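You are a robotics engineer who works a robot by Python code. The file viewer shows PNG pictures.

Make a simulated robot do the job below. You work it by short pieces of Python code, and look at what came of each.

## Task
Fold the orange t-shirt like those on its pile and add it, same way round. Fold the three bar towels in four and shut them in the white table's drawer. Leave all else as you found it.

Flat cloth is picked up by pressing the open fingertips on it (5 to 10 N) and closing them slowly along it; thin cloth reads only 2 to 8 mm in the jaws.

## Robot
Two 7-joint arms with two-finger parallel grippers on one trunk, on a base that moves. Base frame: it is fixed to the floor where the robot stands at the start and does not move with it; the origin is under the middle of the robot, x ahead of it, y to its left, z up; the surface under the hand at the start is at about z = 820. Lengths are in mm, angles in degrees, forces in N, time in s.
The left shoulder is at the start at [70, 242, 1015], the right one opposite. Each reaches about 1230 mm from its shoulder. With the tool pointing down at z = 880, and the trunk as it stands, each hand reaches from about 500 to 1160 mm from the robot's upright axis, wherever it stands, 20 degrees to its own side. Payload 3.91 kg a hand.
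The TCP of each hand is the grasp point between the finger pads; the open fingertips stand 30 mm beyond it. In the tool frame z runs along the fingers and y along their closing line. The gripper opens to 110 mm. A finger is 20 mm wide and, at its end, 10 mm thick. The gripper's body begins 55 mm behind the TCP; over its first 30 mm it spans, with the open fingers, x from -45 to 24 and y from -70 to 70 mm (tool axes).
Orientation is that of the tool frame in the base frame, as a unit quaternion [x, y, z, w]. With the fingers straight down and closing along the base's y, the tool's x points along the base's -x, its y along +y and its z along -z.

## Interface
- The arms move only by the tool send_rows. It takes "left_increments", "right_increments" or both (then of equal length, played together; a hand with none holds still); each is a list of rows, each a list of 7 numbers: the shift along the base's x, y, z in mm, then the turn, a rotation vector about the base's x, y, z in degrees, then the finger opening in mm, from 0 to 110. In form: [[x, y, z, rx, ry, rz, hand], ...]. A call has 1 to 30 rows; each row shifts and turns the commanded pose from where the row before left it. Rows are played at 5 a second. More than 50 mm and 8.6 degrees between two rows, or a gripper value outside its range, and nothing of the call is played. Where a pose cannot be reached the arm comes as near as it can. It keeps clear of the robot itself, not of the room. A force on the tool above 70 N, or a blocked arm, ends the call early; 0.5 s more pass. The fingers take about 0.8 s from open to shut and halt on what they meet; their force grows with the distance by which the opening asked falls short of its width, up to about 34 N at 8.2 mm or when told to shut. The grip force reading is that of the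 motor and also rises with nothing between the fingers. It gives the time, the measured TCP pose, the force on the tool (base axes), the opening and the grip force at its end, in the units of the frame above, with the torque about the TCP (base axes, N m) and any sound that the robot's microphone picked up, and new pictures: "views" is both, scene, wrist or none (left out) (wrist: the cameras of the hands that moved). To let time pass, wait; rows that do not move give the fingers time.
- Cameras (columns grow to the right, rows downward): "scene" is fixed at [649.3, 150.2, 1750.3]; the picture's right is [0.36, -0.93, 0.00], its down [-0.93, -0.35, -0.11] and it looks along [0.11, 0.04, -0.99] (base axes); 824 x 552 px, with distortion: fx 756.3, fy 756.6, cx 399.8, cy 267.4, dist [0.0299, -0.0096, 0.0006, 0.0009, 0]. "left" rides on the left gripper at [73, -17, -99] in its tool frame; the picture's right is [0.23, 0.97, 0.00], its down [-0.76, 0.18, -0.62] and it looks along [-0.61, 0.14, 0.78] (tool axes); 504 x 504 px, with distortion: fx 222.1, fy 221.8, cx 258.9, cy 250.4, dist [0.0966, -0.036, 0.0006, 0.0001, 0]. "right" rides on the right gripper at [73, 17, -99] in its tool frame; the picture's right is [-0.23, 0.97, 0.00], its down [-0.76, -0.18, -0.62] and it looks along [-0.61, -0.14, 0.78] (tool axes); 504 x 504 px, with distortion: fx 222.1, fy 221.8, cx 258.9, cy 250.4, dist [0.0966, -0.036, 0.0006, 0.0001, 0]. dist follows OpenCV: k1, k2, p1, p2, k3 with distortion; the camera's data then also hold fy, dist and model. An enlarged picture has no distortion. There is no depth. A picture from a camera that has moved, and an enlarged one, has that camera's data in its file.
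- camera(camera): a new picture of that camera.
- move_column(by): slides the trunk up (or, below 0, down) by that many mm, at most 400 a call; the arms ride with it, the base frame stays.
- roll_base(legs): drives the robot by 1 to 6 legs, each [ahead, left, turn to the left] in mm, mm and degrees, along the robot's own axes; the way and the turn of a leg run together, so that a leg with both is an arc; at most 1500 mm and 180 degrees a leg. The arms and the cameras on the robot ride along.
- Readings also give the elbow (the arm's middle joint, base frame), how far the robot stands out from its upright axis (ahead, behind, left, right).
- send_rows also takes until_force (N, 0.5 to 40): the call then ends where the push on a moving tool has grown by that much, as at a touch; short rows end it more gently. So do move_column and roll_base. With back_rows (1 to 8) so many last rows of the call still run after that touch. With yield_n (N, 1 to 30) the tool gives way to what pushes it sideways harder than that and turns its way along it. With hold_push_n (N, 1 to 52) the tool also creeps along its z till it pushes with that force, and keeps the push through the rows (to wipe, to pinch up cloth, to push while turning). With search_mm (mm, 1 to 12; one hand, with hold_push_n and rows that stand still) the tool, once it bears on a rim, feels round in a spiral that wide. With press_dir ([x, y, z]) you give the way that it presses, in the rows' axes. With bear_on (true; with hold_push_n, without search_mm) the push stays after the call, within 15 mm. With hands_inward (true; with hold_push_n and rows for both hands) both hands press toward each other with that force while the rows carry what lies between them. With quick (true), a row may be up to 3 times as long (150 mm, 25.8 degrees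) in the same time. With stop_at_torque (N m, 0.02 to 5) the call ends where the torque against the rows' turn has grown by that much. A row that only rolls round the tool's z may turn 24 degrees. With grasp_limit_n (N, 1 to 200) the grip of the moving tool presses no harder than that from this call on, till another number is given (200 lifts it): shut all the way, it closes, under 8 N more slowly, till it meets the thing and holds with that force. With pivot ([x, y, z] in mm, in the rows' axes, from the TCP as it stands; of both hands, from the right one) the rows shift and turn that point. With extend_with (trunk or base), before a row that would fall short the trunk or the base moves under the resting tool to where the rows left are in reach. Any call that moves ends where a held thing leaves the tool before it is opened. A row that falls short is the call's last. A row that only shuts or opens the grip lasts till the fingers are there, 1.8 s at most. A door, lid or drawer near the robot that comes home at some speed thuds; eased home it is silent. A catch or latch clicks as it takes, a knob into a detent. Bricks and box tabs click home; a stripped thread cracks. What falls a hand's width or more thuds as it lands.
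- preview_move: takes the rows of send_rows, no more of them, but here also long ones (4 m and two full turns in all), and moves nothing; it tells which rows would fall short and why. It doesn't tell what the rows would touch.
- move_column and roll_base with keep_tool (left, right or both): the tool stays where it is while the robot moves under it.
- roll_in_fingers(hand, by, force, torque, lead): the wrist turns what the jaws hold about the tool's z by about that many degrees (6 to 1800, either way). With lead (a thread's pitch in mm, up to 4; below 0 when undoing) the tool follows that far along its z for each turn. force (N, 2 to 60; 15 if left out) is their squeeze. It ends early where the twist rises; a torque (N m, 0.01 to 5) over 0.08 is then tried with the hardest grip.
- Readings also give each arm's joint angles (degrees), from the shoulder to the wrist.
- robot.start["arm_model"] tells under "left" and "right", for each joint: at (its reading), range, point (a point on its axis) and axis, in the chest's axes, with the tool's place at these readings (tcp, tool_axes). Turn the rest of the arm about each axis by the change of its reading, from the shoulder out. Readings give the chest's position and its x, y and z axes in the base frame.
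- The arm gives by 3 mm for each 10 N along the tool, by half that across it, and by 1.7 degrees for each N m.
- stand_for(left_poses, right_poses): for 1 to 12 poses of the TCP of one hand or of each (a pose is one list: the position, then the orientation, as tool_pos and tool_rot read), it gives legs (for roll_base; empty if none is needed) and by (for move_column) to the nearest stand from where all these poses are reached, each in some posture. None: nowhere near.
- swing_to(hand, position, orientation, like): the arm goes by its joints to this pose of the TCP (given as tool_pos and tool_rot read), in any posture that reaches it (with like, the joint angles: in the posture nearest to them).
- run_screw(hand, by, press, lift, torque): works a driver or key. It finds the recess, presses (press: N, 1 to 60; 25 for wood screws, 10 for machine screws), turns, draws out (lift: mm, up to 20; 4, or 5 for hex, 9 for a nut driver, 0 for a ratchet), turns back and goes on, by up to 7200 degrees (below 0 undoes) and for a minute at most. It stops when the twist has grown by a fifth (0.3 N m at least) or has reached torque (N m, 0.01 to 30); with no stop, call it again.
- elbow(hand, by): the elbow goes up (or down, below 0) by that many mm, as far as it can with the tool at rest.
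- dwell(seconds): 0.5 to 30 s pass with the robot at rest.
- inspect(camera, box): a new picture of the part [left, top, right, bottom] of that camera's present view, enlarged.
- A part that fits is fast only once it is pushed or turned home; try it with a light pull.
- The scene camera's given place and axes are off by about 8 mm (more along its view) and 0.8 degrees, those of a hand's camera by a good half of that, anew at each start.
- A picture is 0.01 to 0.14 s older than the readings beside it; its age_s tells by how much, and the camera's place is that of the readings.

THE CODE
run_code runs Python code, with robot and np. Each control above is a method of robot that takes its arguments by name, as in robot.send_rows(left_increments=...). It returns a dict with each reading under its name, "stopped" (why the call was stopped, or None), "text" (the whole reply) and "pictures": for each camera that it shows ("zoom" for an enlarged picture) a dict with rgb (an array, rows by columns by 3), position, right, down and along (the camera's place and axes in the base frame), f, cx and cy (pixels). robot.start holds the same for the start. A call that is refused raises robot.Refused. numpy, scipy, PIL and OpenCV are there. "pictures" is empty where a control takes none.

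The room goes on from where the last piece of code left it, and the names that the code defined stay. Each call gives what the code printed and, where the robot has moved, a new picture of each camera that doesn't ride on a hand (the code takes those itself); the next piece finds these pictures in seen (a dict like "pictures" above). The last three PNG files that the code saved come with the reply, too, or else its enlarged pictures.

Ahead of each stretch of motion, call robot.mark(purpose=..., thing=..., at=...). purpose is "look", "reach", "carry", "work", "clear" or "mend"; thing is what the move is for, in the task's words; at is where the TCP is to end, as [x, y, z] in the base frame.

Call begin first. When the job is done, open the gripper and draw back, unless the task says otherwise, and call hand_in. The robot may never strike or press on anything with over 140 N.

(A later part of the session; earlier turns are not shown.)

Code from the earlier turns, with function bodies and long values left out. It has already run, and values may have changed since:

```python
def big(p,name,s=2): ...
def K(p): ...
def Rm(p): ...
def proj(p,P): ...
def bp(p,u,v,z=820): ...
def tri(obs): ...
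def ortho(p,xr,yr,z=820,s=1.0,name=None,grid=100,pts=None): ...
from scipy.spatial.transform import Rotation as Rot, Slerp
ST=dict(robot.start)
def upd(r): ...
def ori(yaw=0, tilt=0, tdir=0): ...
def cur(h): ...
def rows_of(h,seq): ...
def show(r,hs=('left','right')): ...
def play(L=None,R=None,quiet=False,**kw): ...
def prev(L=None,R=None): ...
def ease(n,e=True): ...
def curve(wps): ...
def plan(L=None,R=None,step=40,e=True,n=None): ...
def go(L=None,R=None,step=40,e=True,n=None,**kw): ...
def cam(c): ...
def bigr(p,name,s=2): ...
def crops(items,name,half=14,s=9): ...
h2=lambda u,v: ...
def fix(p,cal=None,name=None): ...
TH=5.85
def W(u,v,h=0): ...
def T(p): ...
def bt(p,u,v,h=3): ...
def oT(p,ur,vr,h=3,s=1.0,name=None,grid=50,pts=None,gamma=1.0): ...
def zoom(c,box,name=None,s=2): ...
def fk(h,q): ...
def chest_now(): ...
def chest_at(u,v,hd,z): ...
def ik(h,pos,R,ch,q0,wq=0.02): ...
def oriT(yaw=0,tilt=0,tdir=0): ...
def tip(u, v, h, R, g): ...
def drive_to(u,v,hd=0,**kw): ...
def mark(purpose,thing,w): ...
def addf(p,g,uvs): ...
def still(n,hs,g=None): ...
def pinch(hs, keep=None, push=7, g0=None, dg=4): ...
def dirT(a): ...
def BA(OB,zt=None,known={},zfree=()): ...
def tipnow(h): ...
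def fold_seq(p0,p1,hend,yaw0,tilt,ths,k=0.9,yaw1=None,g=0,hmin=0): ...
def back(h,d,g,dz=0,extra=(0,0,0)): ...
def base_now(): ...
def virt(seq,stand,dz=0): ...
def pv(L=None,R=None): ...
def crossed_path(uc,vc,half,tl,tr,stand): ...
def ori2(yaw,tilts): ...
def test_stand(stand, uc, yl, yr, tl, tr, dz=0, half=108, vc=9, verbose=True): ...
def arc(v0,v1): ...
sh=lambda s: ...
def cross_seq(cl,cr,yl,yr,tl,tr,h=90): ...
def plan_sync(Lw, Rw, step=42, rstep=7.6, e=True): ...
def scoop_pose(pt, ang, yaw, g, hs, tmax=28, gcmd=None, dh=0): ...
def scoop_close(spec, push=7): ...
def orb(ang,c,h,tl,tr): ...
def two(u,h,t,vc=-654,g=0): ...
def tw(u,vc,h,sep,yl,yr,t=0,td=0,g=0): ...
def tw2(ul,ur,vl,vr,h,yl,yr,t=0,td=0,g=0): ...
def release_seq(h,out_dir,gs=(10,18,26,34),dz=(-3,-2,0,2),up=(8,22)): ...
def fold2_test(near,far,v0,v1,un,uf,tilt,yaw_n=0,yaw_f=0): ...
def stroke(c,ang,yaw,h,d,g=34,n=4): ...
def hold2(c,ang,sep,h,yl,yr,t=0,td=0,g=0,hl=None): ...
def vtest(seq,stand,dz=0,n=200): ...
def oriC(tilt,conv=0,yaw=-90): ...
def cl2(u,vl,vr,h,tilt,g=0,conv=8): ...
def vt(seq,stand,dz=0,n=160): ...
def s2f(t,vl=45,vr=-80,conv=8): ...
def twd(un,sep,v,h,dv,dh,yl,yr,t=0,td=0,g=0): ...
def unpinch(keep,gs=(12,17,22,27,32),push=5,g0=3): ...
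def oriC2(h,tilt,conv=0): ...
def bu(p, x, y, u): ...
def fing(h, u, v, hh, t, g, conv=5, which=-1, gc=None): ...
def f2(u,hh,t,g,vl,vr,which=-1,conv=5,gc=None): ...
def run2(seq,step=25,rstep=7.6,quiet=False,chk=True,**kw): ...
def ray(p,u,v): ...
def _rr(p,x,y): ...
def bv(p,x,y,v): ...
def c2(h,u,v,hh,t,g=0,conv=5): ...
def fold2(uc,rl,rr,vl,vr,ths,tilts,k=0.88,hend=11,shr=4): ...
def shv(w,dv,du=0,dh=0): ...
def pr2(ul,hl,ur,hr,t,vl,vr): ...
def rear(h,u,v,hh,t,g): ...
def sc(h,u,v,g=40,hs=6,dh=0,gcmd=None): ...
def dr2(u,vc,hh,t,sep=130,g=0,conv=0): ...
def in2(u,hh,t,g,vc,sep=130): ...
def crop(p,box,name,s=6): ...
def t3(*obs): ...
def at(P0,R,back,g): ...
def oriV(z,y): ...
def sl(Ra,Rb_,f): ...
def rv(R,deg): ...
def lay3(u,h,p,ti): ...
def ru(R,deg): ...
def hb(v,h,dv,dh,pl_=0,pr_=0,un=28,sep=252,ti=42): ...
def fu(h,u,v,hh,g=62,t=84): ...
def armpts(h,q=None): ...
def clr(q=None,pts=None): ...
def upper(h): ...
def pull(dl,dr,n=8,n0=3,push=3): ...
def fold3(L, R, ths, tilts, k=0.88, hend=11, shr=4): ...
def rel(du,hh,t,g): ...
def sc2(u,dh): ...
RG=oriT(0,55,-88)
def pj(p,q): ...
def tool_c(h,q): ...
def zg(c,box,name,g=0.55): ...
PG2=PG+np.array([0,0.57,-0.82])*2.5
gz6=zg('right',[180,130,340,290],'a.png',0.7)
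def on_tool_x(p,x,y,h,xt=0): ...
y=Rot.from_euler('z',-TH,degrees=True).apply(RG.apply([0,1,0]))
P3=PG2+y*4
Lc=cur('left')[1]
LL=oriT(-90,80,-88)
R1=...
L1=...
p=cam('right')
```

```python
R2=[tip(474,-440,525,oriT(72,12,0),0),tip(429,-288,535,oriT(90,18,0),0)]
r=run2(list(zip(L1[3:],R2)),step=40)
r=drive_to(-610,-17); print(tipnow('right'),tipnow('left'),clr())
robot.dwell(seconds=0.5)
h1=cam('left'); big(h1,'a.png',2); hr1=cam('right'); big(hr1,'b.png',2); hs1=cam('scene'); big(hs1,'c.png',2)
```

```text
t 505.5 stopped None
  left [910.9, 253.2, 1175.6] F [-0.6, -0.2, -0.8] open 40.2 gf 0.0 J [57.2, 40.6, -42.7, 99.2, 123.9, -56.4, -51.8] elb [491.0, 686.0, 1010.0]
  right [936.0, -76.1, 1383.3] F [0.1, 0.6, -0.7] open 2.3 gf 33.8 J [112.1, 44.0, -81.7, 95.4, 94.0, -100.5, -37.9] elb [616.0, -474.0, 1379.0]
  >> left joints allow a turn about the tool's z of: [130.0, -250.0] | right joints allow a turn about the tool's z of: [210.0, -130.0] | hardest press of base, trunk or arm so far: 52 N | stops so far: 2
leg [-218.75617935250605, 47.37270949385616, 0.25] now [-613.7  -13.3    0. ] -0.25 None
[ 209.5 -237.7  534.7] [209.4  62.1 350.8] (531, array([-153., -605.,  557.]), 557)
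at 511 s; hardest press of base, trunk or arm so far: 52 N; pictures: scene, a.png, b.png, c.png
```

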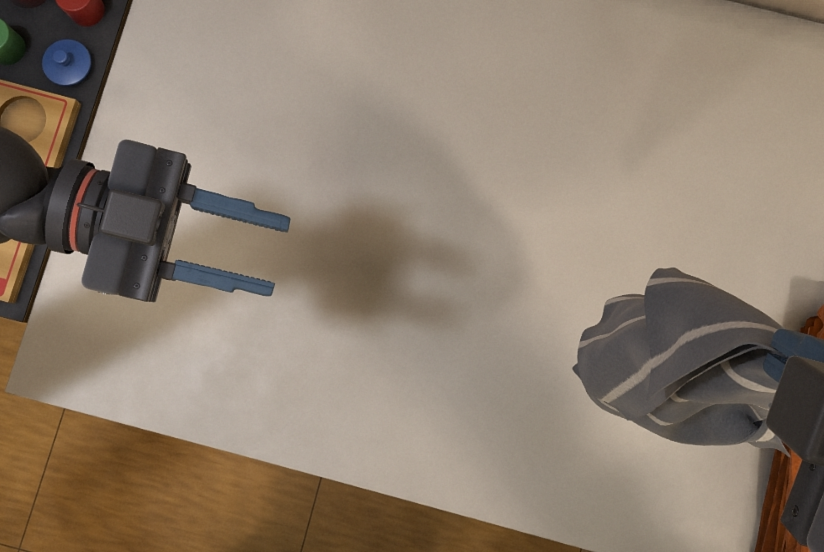

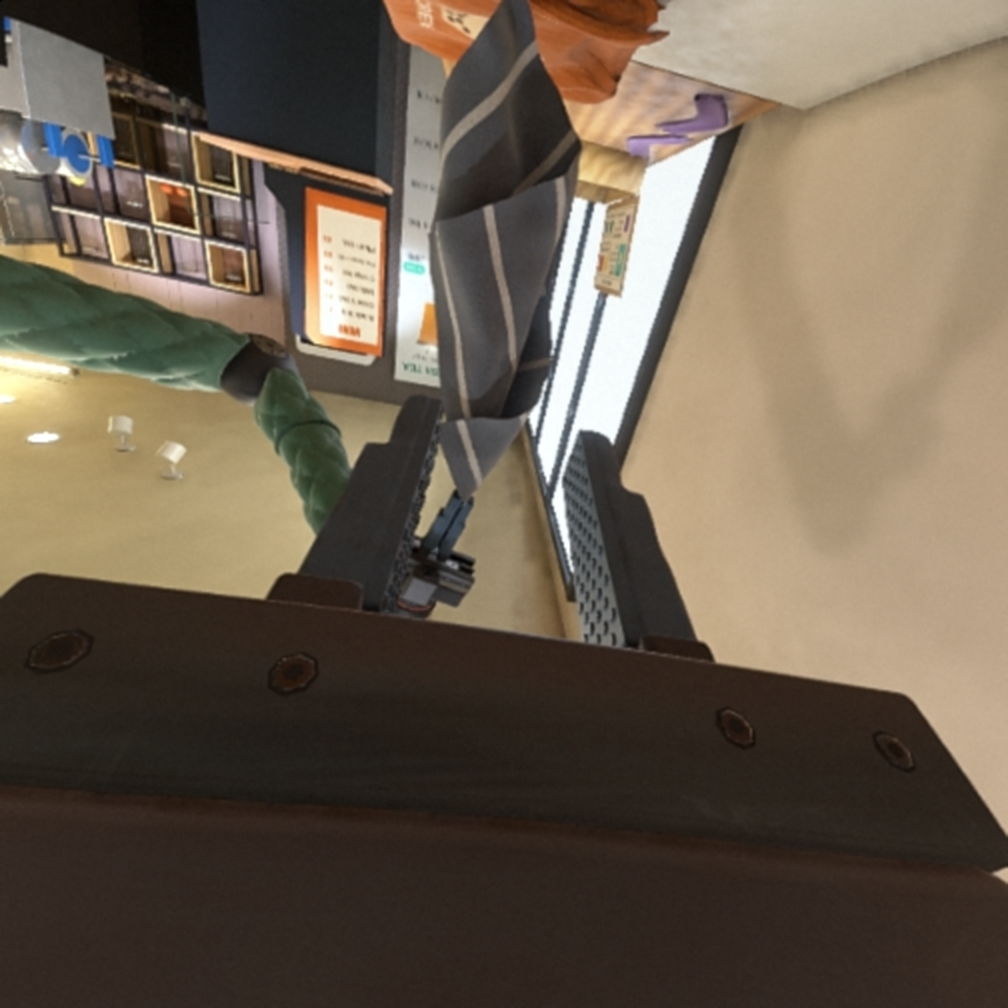

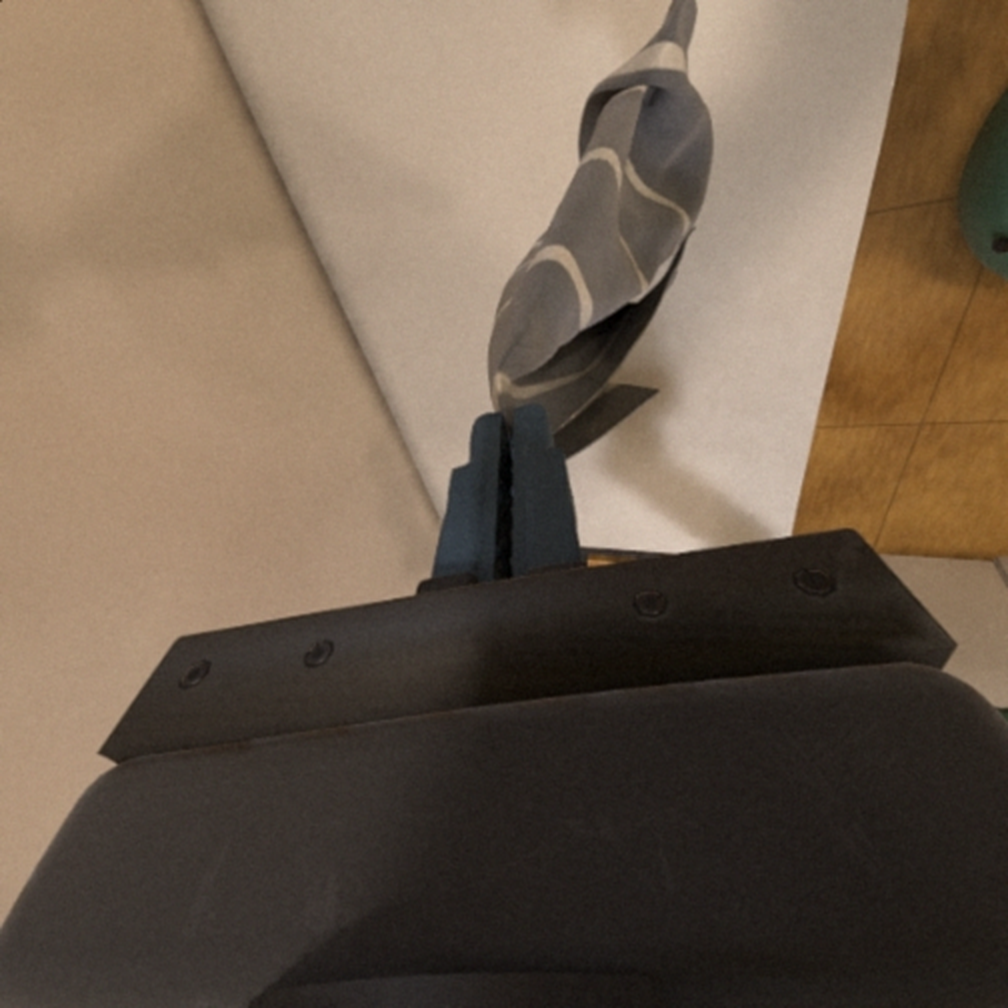

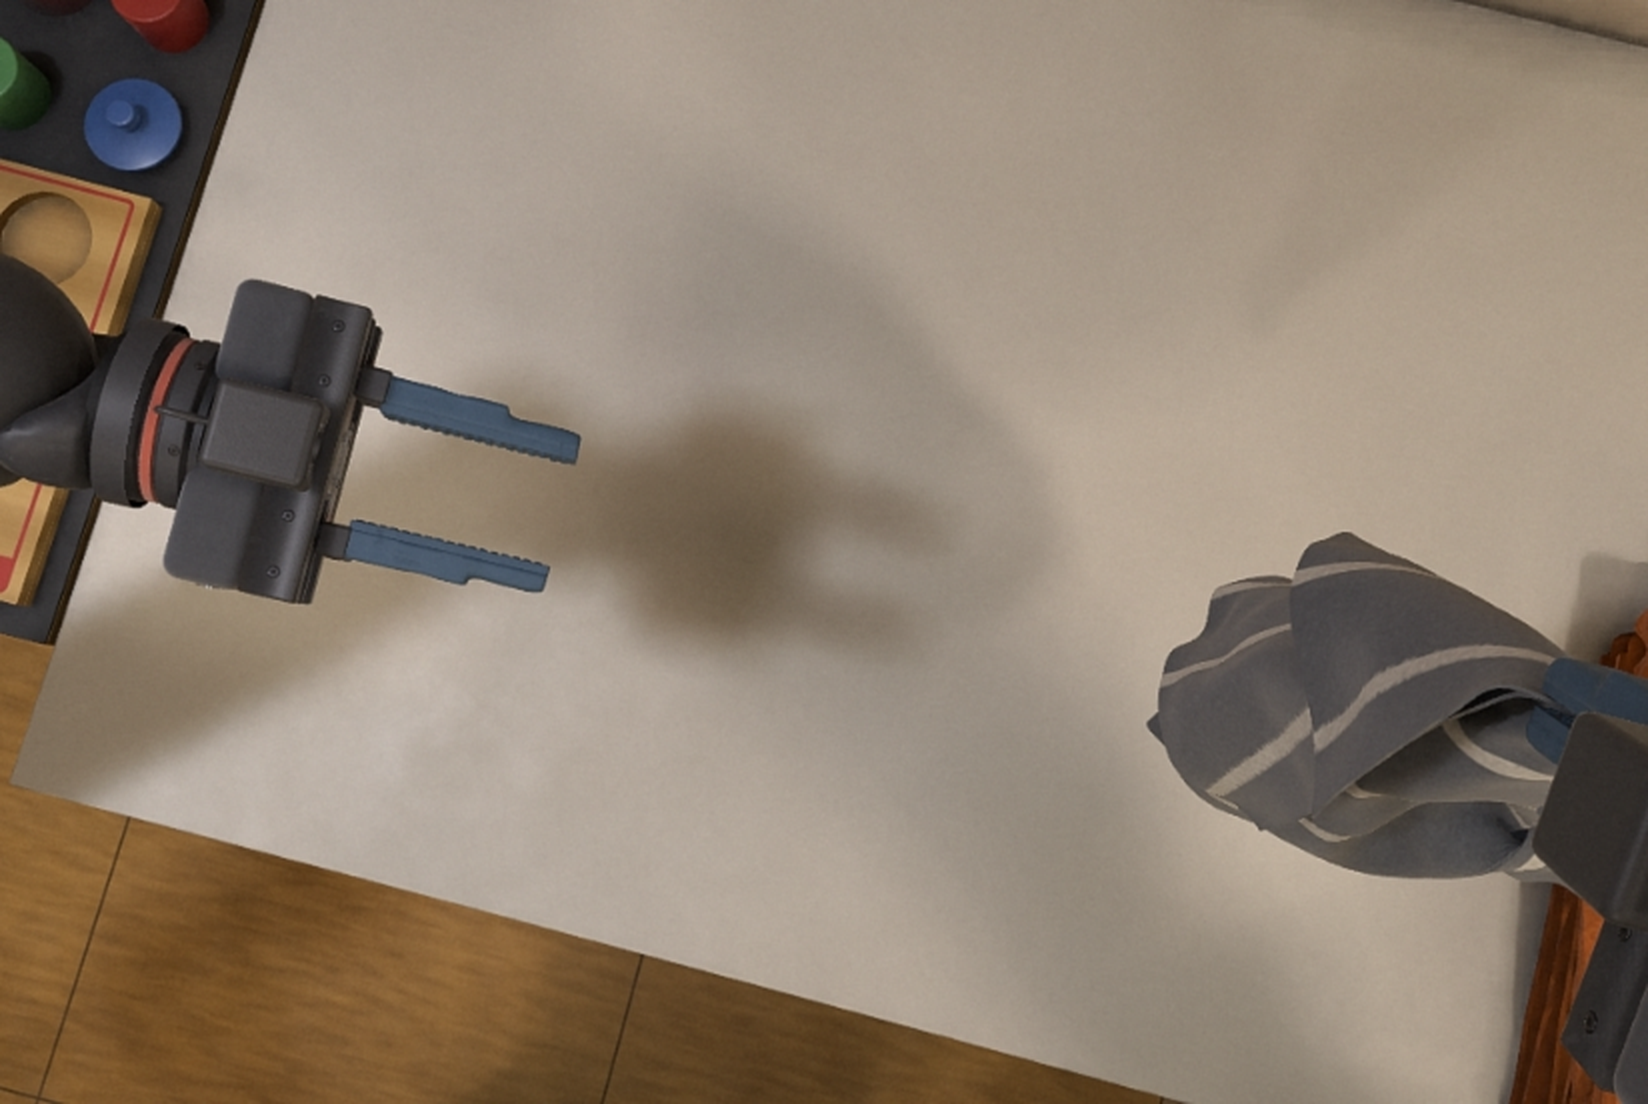

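```python
zl1=zg('left',[180,120,320,260],'a.png',0.7); zl2=zg('left',[180,0,320,140],'b.png',0.7); zs1=zg('scene',[560,250,824,450],'c.png',0.7)
```

```text
at 512 s; hardest press of base, trunk or arm so far: 52 N; pictures: a.png, b.png, c.png
```

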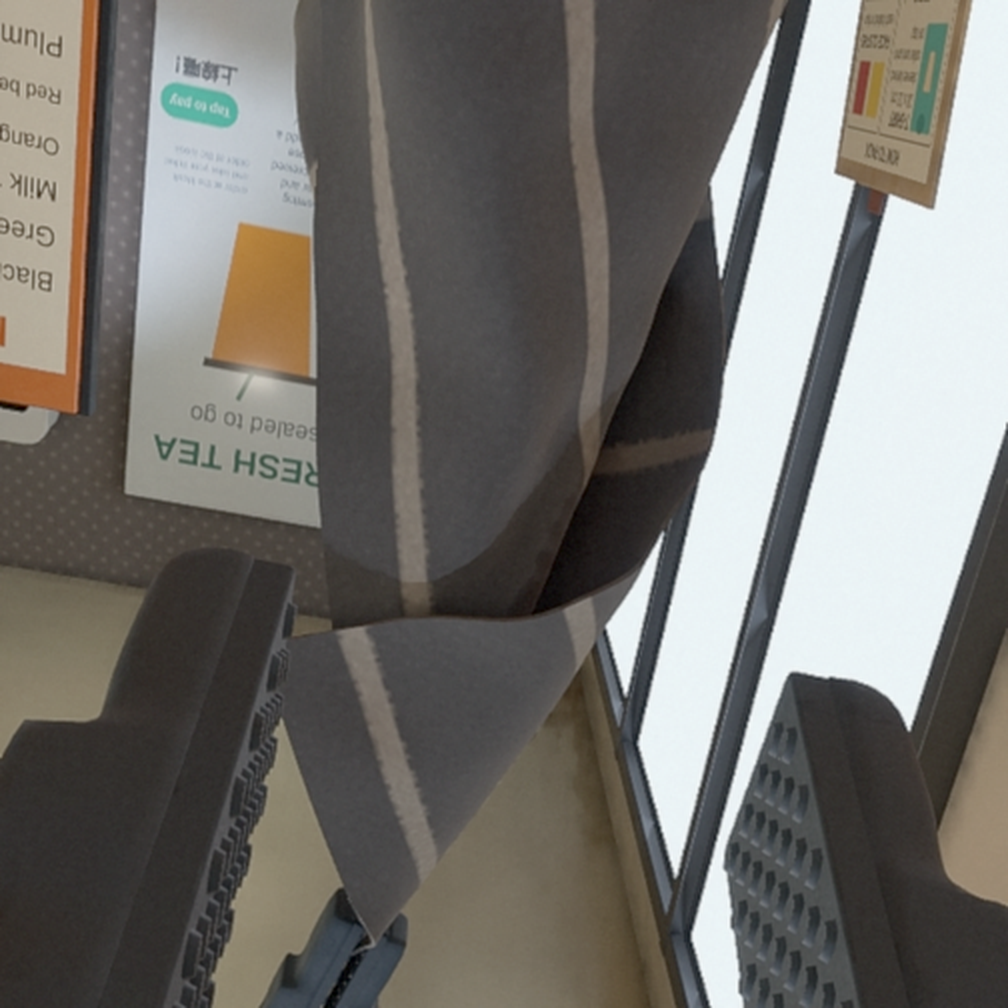

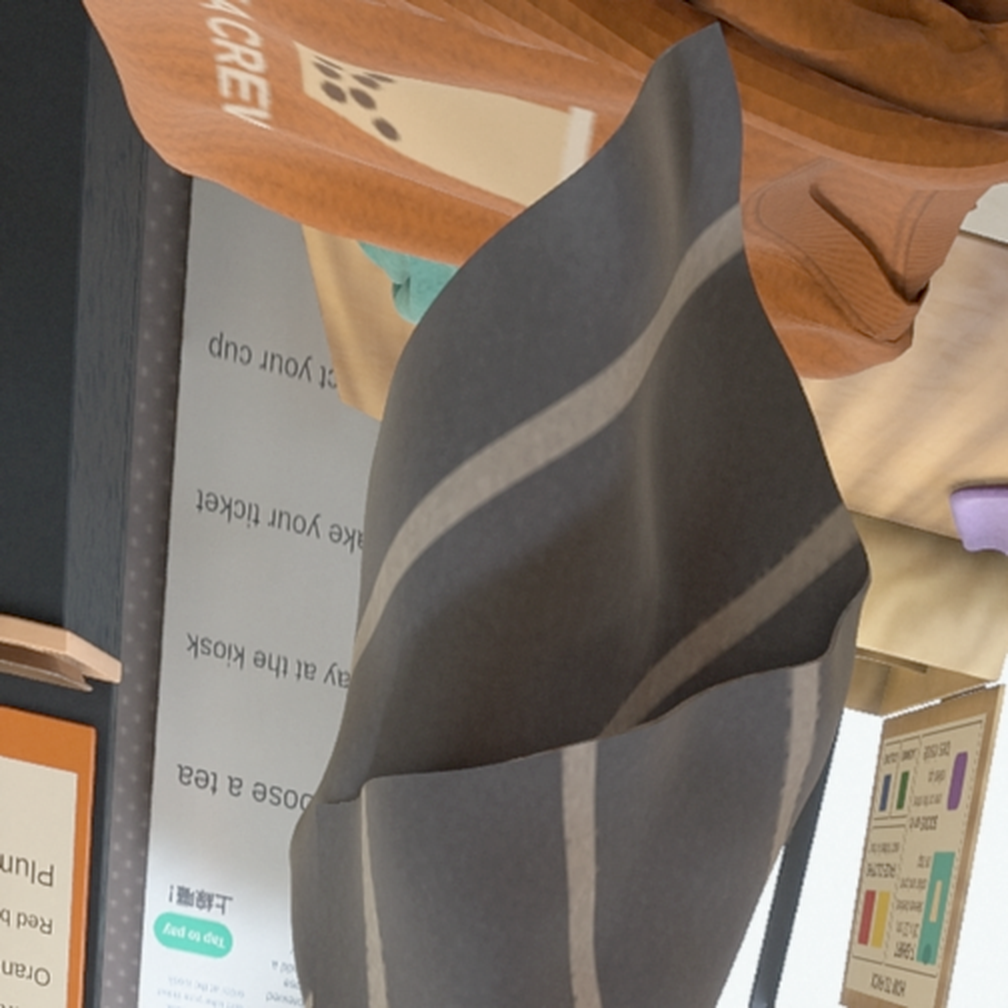

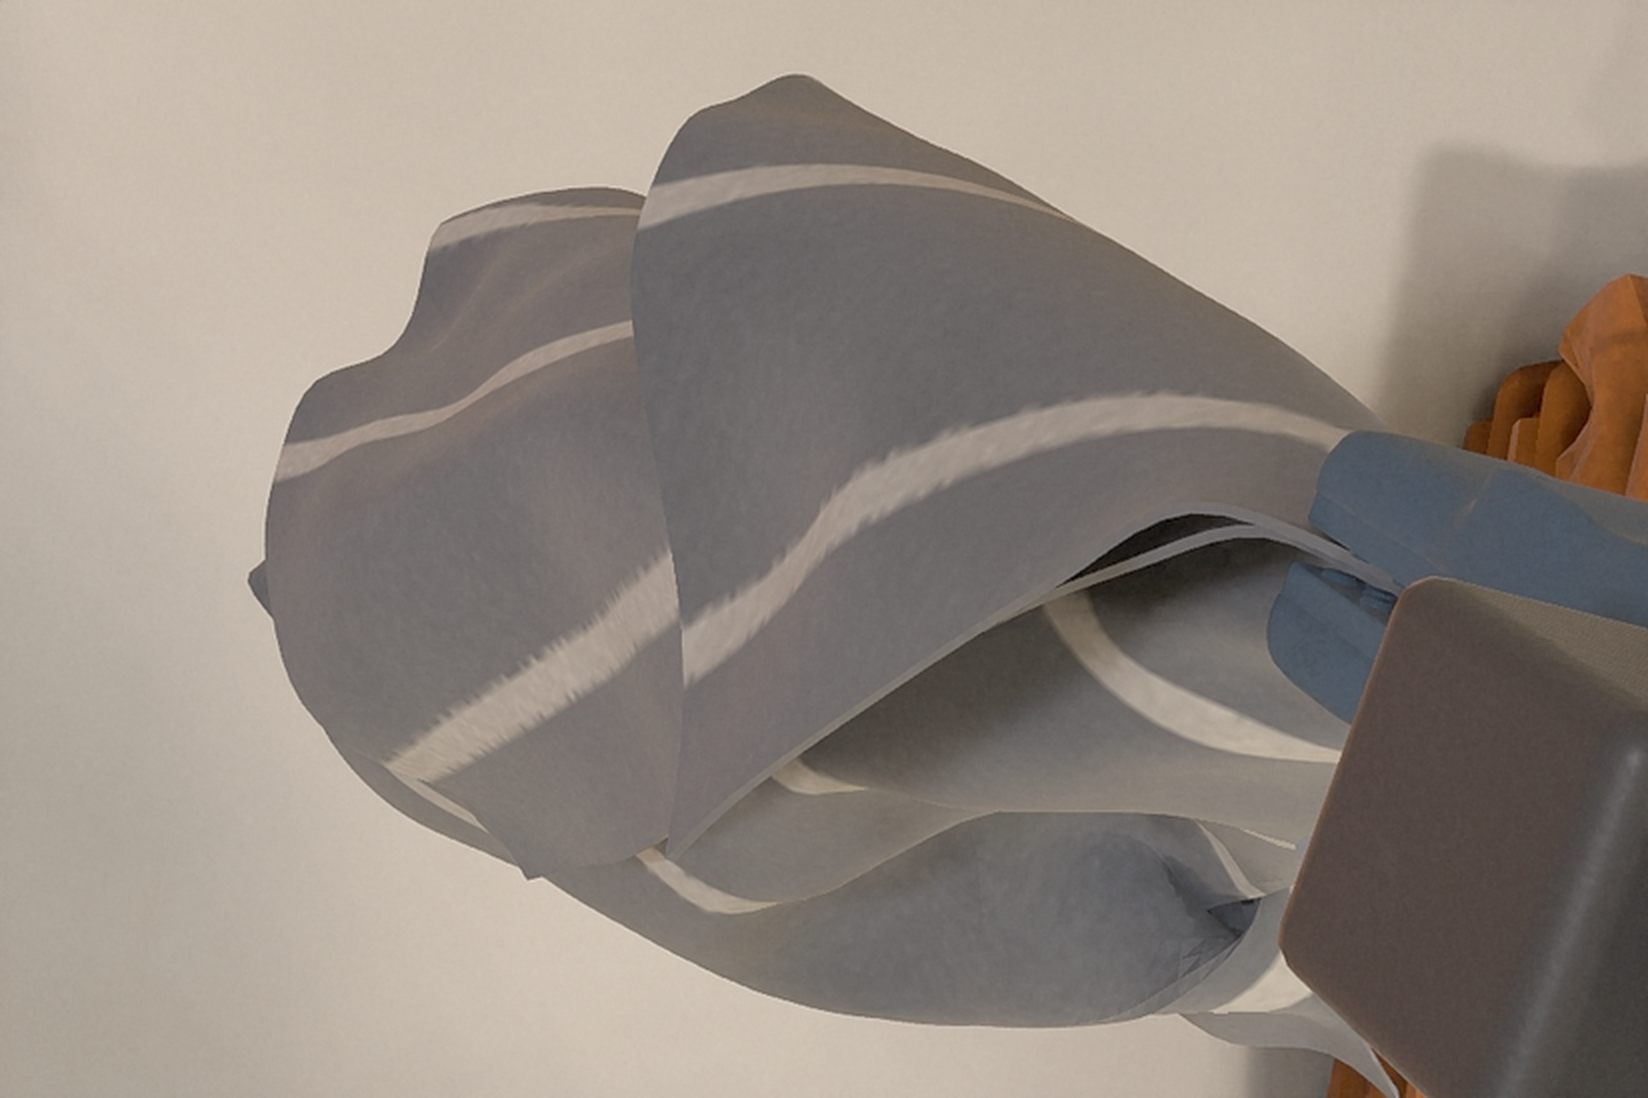

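```python
A=t3((zs1,668,857),(hr1,657,390)); print('A',A)
s1=t3((zs1,685,655),(zl1,355,630)); s2=t3((zs1,643,215),(zl1,578,603)); print('stripe1 end',s1,'stripe2 end',s2)
print('A in left',pj(zl1,A[0]),'grip',tipnow('right'))
print('Bp',t3((zs1,250,580),(zl2,715,22)),'Ap',t3((zs1,528,878),(zl2,315,800)))
# long edge of the flap: rays from the scene picture against the left picture's edge line
def near_line(p,a,b,ps_,xy):
    best=None
    for f in np.linspace(0,1,41):
        q=np.array(a)*(1-f)+np.array(b)*f; r_=t3((ps_,*xy),(p,*q))
        if best is None or r_[1].sum()<best[1].sum(): best=r_
    return best
for xy in ((780,765),(900,688),(1060,583)): print(xy,near_line(zl1,(272,680),(368,935),zs1,xy))
for xy in ((760,608),(850,500),(1000,425)): print('stripe',xy,near_line(zl1,(355,632),(428,870),zs1,xy))
```

```text
A (array([ 171.7, -205.8,  449.2]), array([1.6, 1.6]))
stripe1 end (array([ 194.7, -206.1,  439.7]), array([2.1, 2.1])) stripe2 end (array([ 247.5, -196.3,  420.3]), array([1.8, 1.8]))
A in left [268. 653.] grip [ 209.5 -237.7  534.7]
Bp (array([ 215.7, -219.5,  164.5]), array([6.3, 6.3])) Ap (array([ 166.5, -238.4,  298.3]), array([2., 2.]))
(780, 765) (array([ 184.9, -205.1,  479.2]), array([0.2, 0.2]))
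(900, 688) (array([ 194.8, -207.2,  501.3]), array([0.1, 0.1]))
(1060, 583) (array([ 206.6, -210. ,  527. ]), array([0.1, 0.1]))
stripe (760, 608) (array([ 202.3, -205.8,  461.2]), array([0.2, 0.2]))
stripe (850, 500) (array([ 213.9, -203.3,  487.4]), array([0.1, 0.1]))
stripe (1000, 425) (array([ 222.1, -209.8,  506. ]), array([0.9, 0.9]))
at 512 s; hardest press of base, trunk or arm so far: 52 N; pictures: none, as the robot has not moved
```

```python
zr1=zg('right',[230,100,370,240],'a.png',0.6)
for xy in ((575,418),(600,385),(640,335),(670,275)): print(xy,near_line(zl1,(338,800),(313,150),hr1,xy))
```

```text
(575, 418) (array([ 196.4, -220.6,  494.8]), array([2.5, 2.5]))
(600, 385) (array([ 191. , -224.3,  476.2]), array([0., 0.]))
(640, 335) (array([ 181.3, -219. ,  413.4]), array([0.1, 0.1]))
(670, 275) (array([ 170.4, -226.6,  347.5]), array([0.1, 0.1]))
at 512 s; hardest press of base, trunk or arm so far: 52 N; pictures: a.png
```

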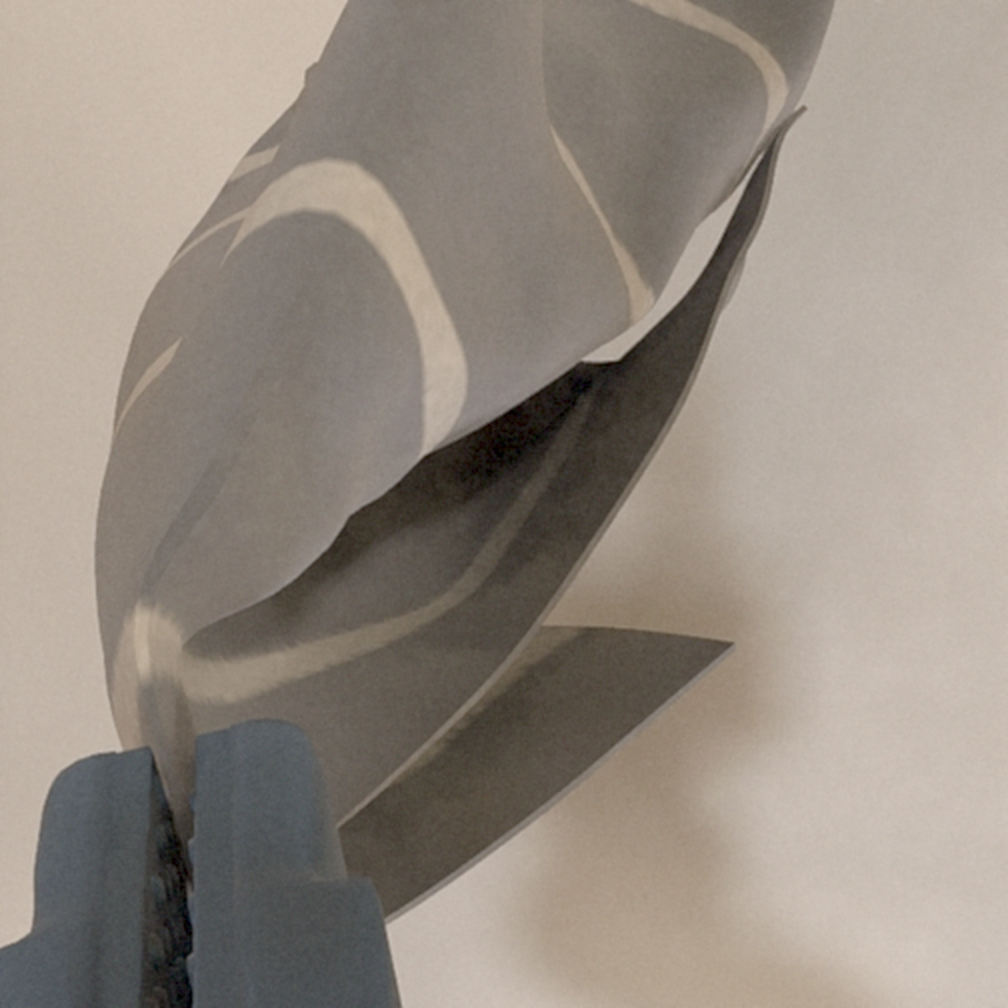

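```python
def chest_now(): return np.array(ST['chest position']),np.array(ST['chest axes']).T
def simq(h,ws,q0=None,n=6):
    q=np.array(ST[h+'_joint angles'] if q0 is None else q0,float); a=cur(h) if q0 is None else ws[0]; out=[]
    for w in ws:
        for f in np.linspace(0,1,n+1)[1:]:
            q,e,pts=ik(h,a[0]+(w[0]-a[0])*f,sl(a[1],w[1],f),chest_now(),q)
        a=w; P_=np.array([T(x) for x in pts]); print('  ',np.round(q),'err',round(e,1),'elb',np.round(P_[3]),'wr',np.round(P_[5]),clr(pts=P_)[0] if h=='right' else '')
    return q
RA=oriT(0,110,0); PA=np.array([192.,-203.5,456.5]); Lc=cur('left')[1]
Lw=[tip(150,-60,385,sl(Lc,RA,0.45),32),tip(112,-170,420,sl(Lc,RA,0.88),26),at(PA,RA,62,24),at(PA,RA,0,24)]
q=simq('left',Lw)
a,b=plan_sync(Lw,[cur('right')]*4,step=30); prev(a,None)
Lw2=Lw[-1:]+[tip(200,-150,520,oriT(-30,70,0),0),tip(210,-60,610,oriT(-90,30,0),0),tip(210,-60,610,oriT(-170,30,0),0)]
q=simq('left',Lw2,q)
```

```text
[ 42.  24. -35. 124.  35. -42.  11.] err 0.0 elb [-183.  434.   43.] wr [  6. 105. 370.] 
   [ 27. -12. -39. 122. -39. -53.  24.] err 0.0 elb [-270.   98.  -55.] wr [ -94. -129.  355.] 
   [ 35. -12. -45. 113. -56. -60.  40.] err 0.0 elb [-217.   92.  -18.] wr [ -73. -204.  360.] 
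   [ 41. -11. -43. 107. -53. -59.  43.] err 0.0 elb [-173.  101.   17.] wr [ -15. -204.  381.] 
PREVIEW every row is in reach
   [ 41. -11. -43. 107. -53. -59.  43.] err 0.0 elb [-173.  102.   17.] wr [ -15. -204.  381.] 
   [  60.  -12.  -34.  107.  -16. -105.   -1.] err 0.0 elb [-65.  98. 165.] wr [  -7. -150.  595.] 
   [ 106.   17.  -66.   87.   75. -108.  -26.] err 0.0 elb [-34. 356. 556.] wr [100. -60. 800.] 
   [ 112.   19.  -75.   87.   81. -102. -104.] err 0.0 elb [-54. 372. 600.] wr [100. -60. 800.]
at 512 s; hardest press of base, trunk or arm so far: 52 N; pictures: scene
```

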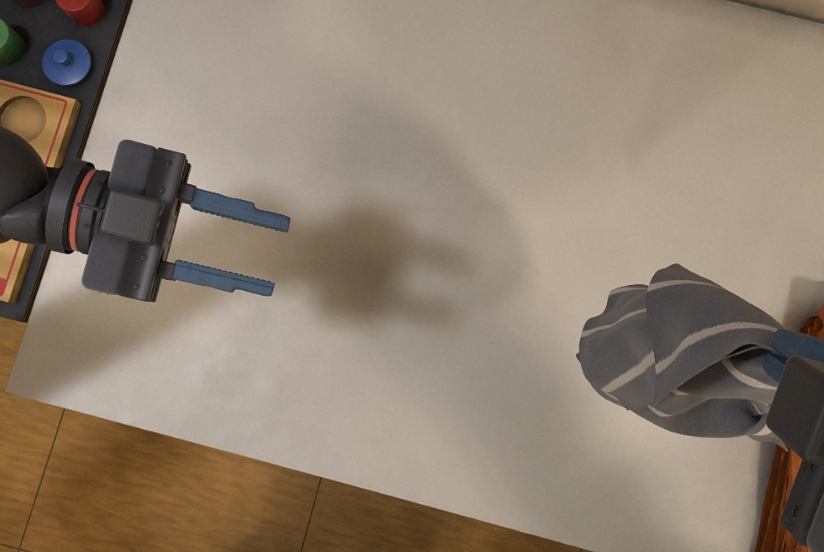

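```python
RA=oriT(-90,106,-90)
Lw=[tip(222,5,375,sl(Lc,RA,0.5),34),tip(236,-70,405,RA,28)]
Rw=[tip(208,-238,536,oriT(45,18,0),0),tip(206,-238,537,oriT(0,18,0),0)]
q=simq('left',Lw+[tip(241,-222,456,RA,24)]); q=simq('right',Rw)
mark('reach','grey bar towel',tip(241,-222,456,RA,24))
r=run2(list(zip(Lw,Rw)),step=25,rstep=6)
robot.dwell(seconds=1.5)
h2_=cam('left'); big(h2_,'a.png',2); hr2=cam('right'); big(hr2,'b.png',2); zs2=zg('scene',[560,200,824,400],'c.png',0.7)
```

```text
[ 54.  32. -39.  95. 129. -52. -57.] err 0.0 elb [-140.  497.  144.] wr [218. 225. 363.] 
   [ 52.  21. -36.  91. 132. -47. -62.] err 0.0 elb [-116.  406.  106.] wr [236. 141. 344.] 
   [ 60.  11. -43.  86. 127. -39. -59.] err 0.0 elb [-60. 306. 152.] wr [241. -11. 395.] 
   [ 112.   43.  -83.   95.   94. -100.    7.] err 0.0 elb [-150. -601.  559.] wr [ 140. -238.  745.] 533
   [113.  44. -84.  95.  94. -99.  52.] err 0.0 elb [-153. -602.  563.] wr [ 138. -238.  746.] 537
t 516.6 stopped None
  left [728.6, 150.7, 1216.3] F [-0.4, 0.0, -0.8] open 28.1 gf 0.1 J [52.1, 21.9, -36.2, 93.1, 131.6, -46.4, -61.0] elb [329.0, 566.0, 928.0]
  right [709.1, -49.0, 1384.5] F [0.4, 0.6, -0.7] open 2.3 gf 33.4 J [113.3, 44.2, -83.0, 96.2, 94.5, -100.0, 52.6] elb [391.0, -450.0, 1386.0]
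  >> left joints allow a turn about the tool's z of: [120.0, -250.0] | right joints allow a turn about the tool's z of: [120.0, -220.0] | hardest press of base, trunk or arm so far: 52 N | stops so far: 2
at 518 s; hardest press of base, trunk or arm so far: 52 N; pictures: scene, a.png, b.png, c.png
```

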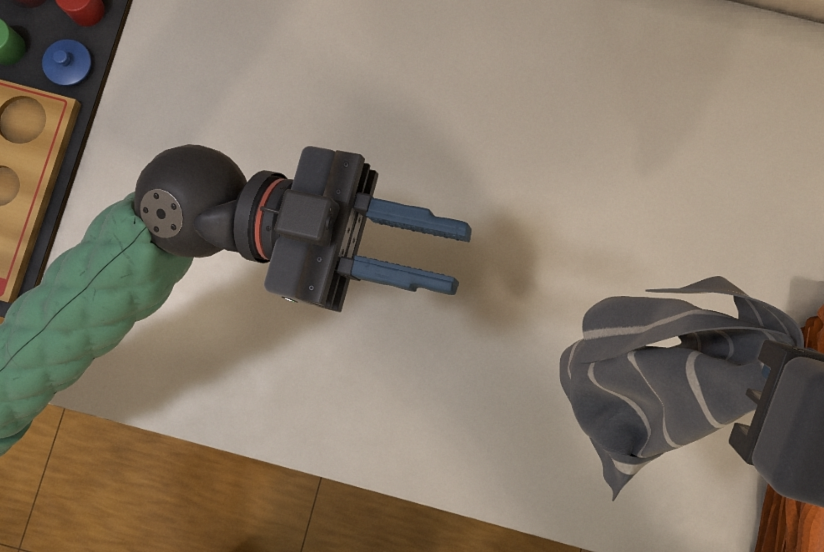

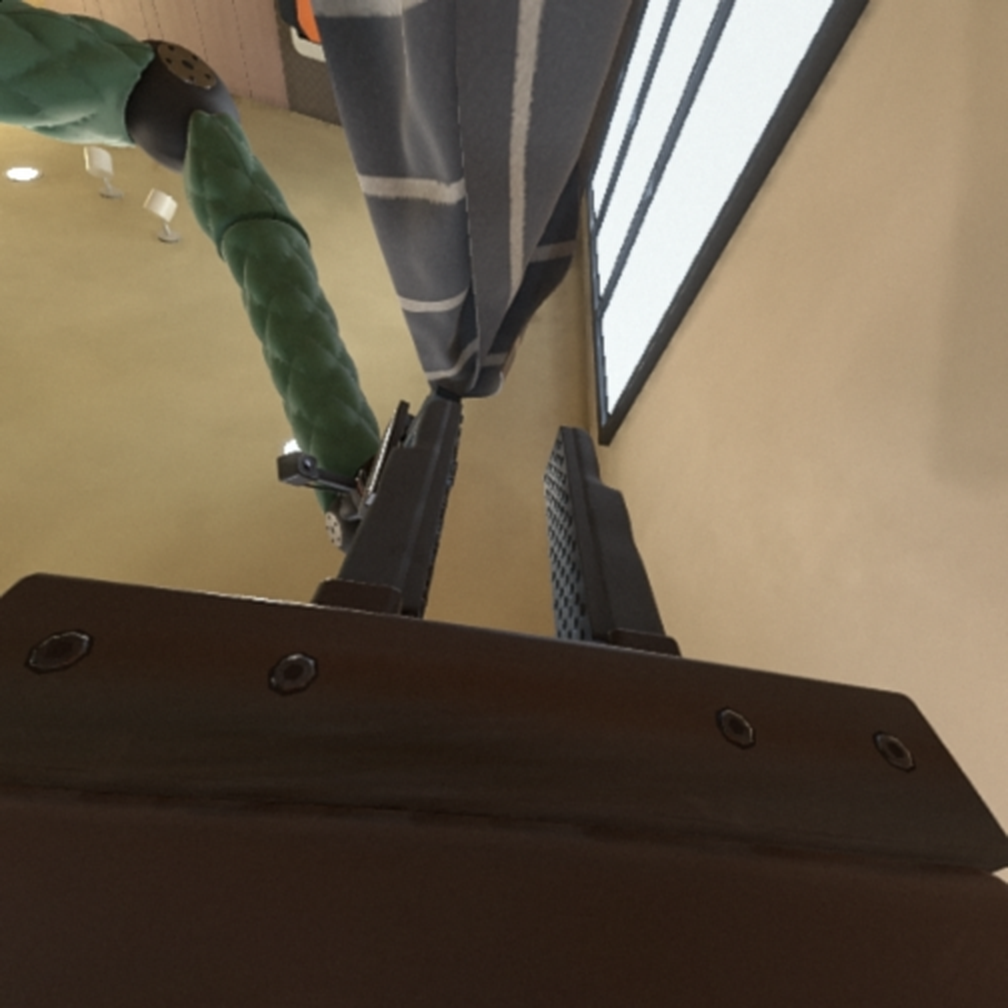

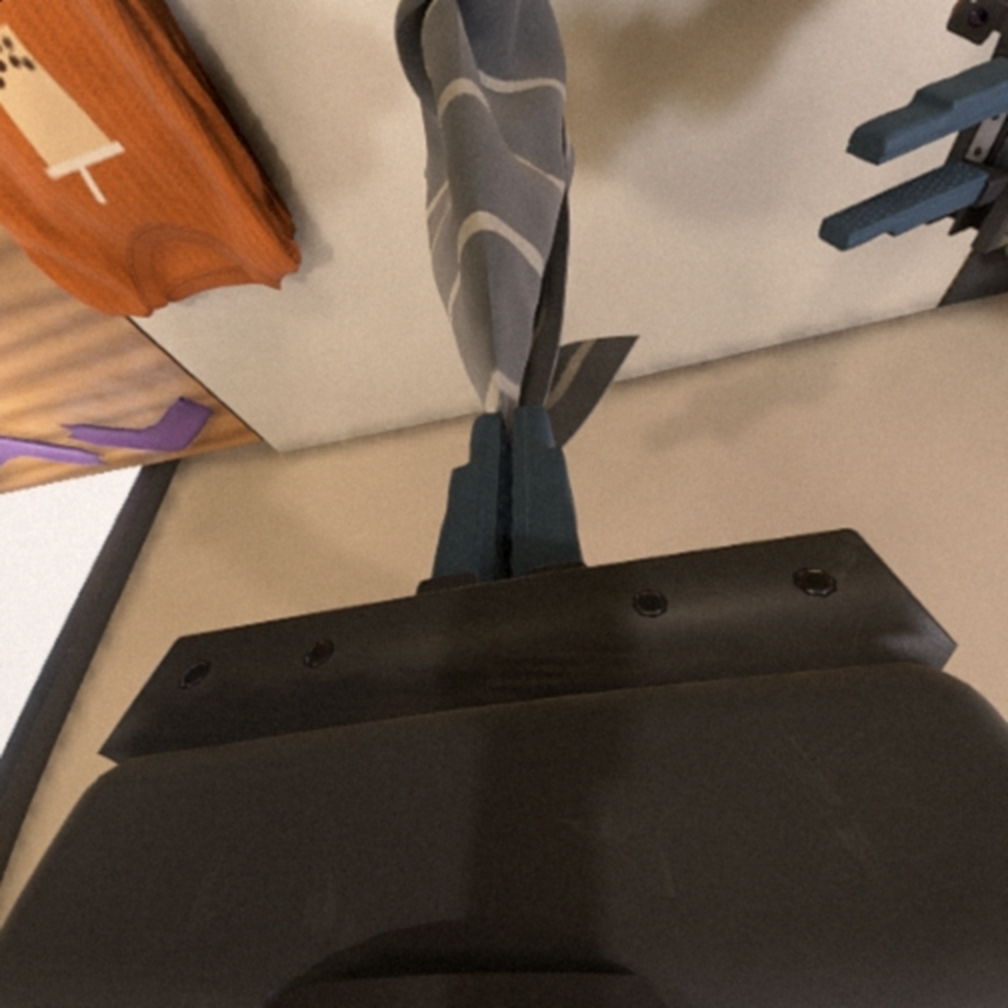

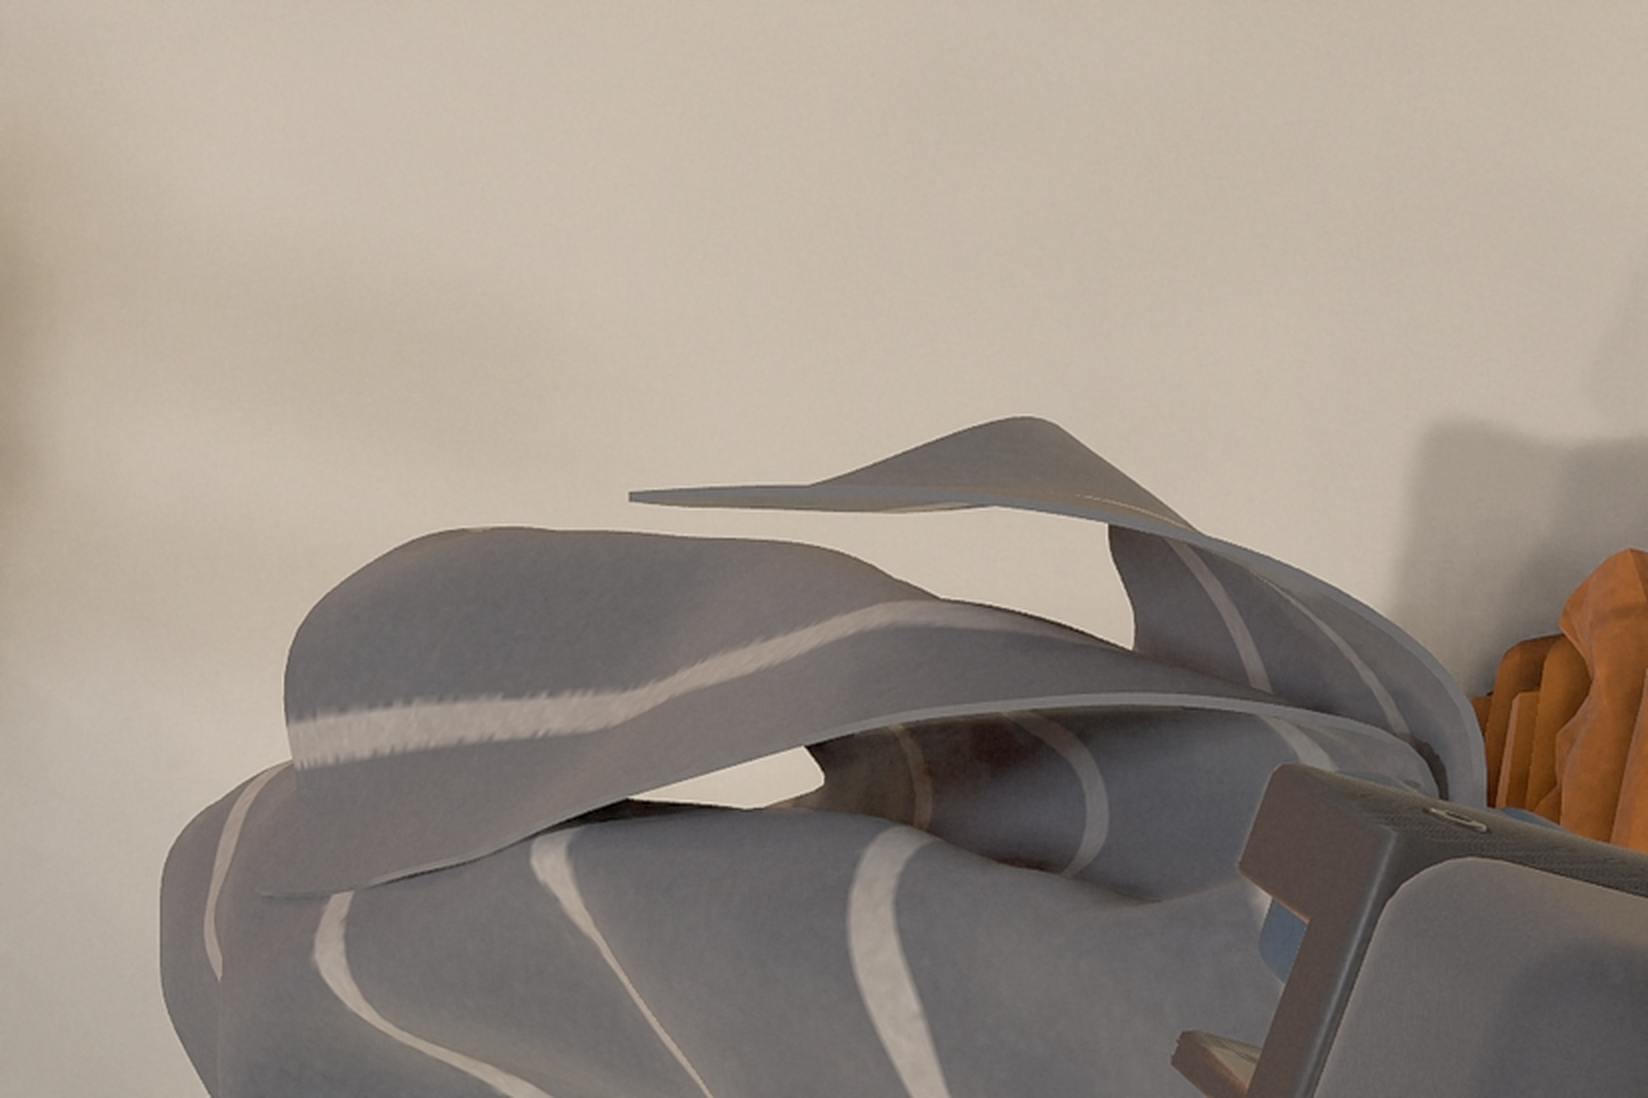

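```python
zl3=zg('left',[220,120,310,210],'a.png',0.6); zr3=zg('right',[250,150,340,240],'b.png',0.6)
A=t3((zs2,630,497),(hr2,638,336)); print(A,pj(zl3,A[0]),pj(zr3,A[0]))
print('stripe',near_line(zs2,(700,505),(1000,505),hr2,(592,341)), 'short edge',near_line(zs2,(700,505),(1100,505),hr2,(565,345)))
for xy in ((612,382),(590,415),(568,442)): print('long',near_line(zs2,(630,497),(1300,575),hr2,xy))
```

```text
(array([ 240.9, -181.9,  461.7]), array([0.1, 0.1])) [404. 670.] [767. 201.]
stripe (array([ 246.3, -202. ,  450.6]), array([0.1, 0.1])) short edge (array([ 250.4, -215.3,  443.6]), array([0.2, 0.2]))
long (array([ 240. , -198.8,  488.3]), array([0., 0.]))
long (array([ 239.7, -211.4,  505.3]), array([0.1, 0.1]))
long (array([ 239.7, -222.8,  517.7]), array([0.3, 0.3]))
at 518 s; hardest press of base, trunk or arm so far: 52 N; pictures: a.png, b.png
```

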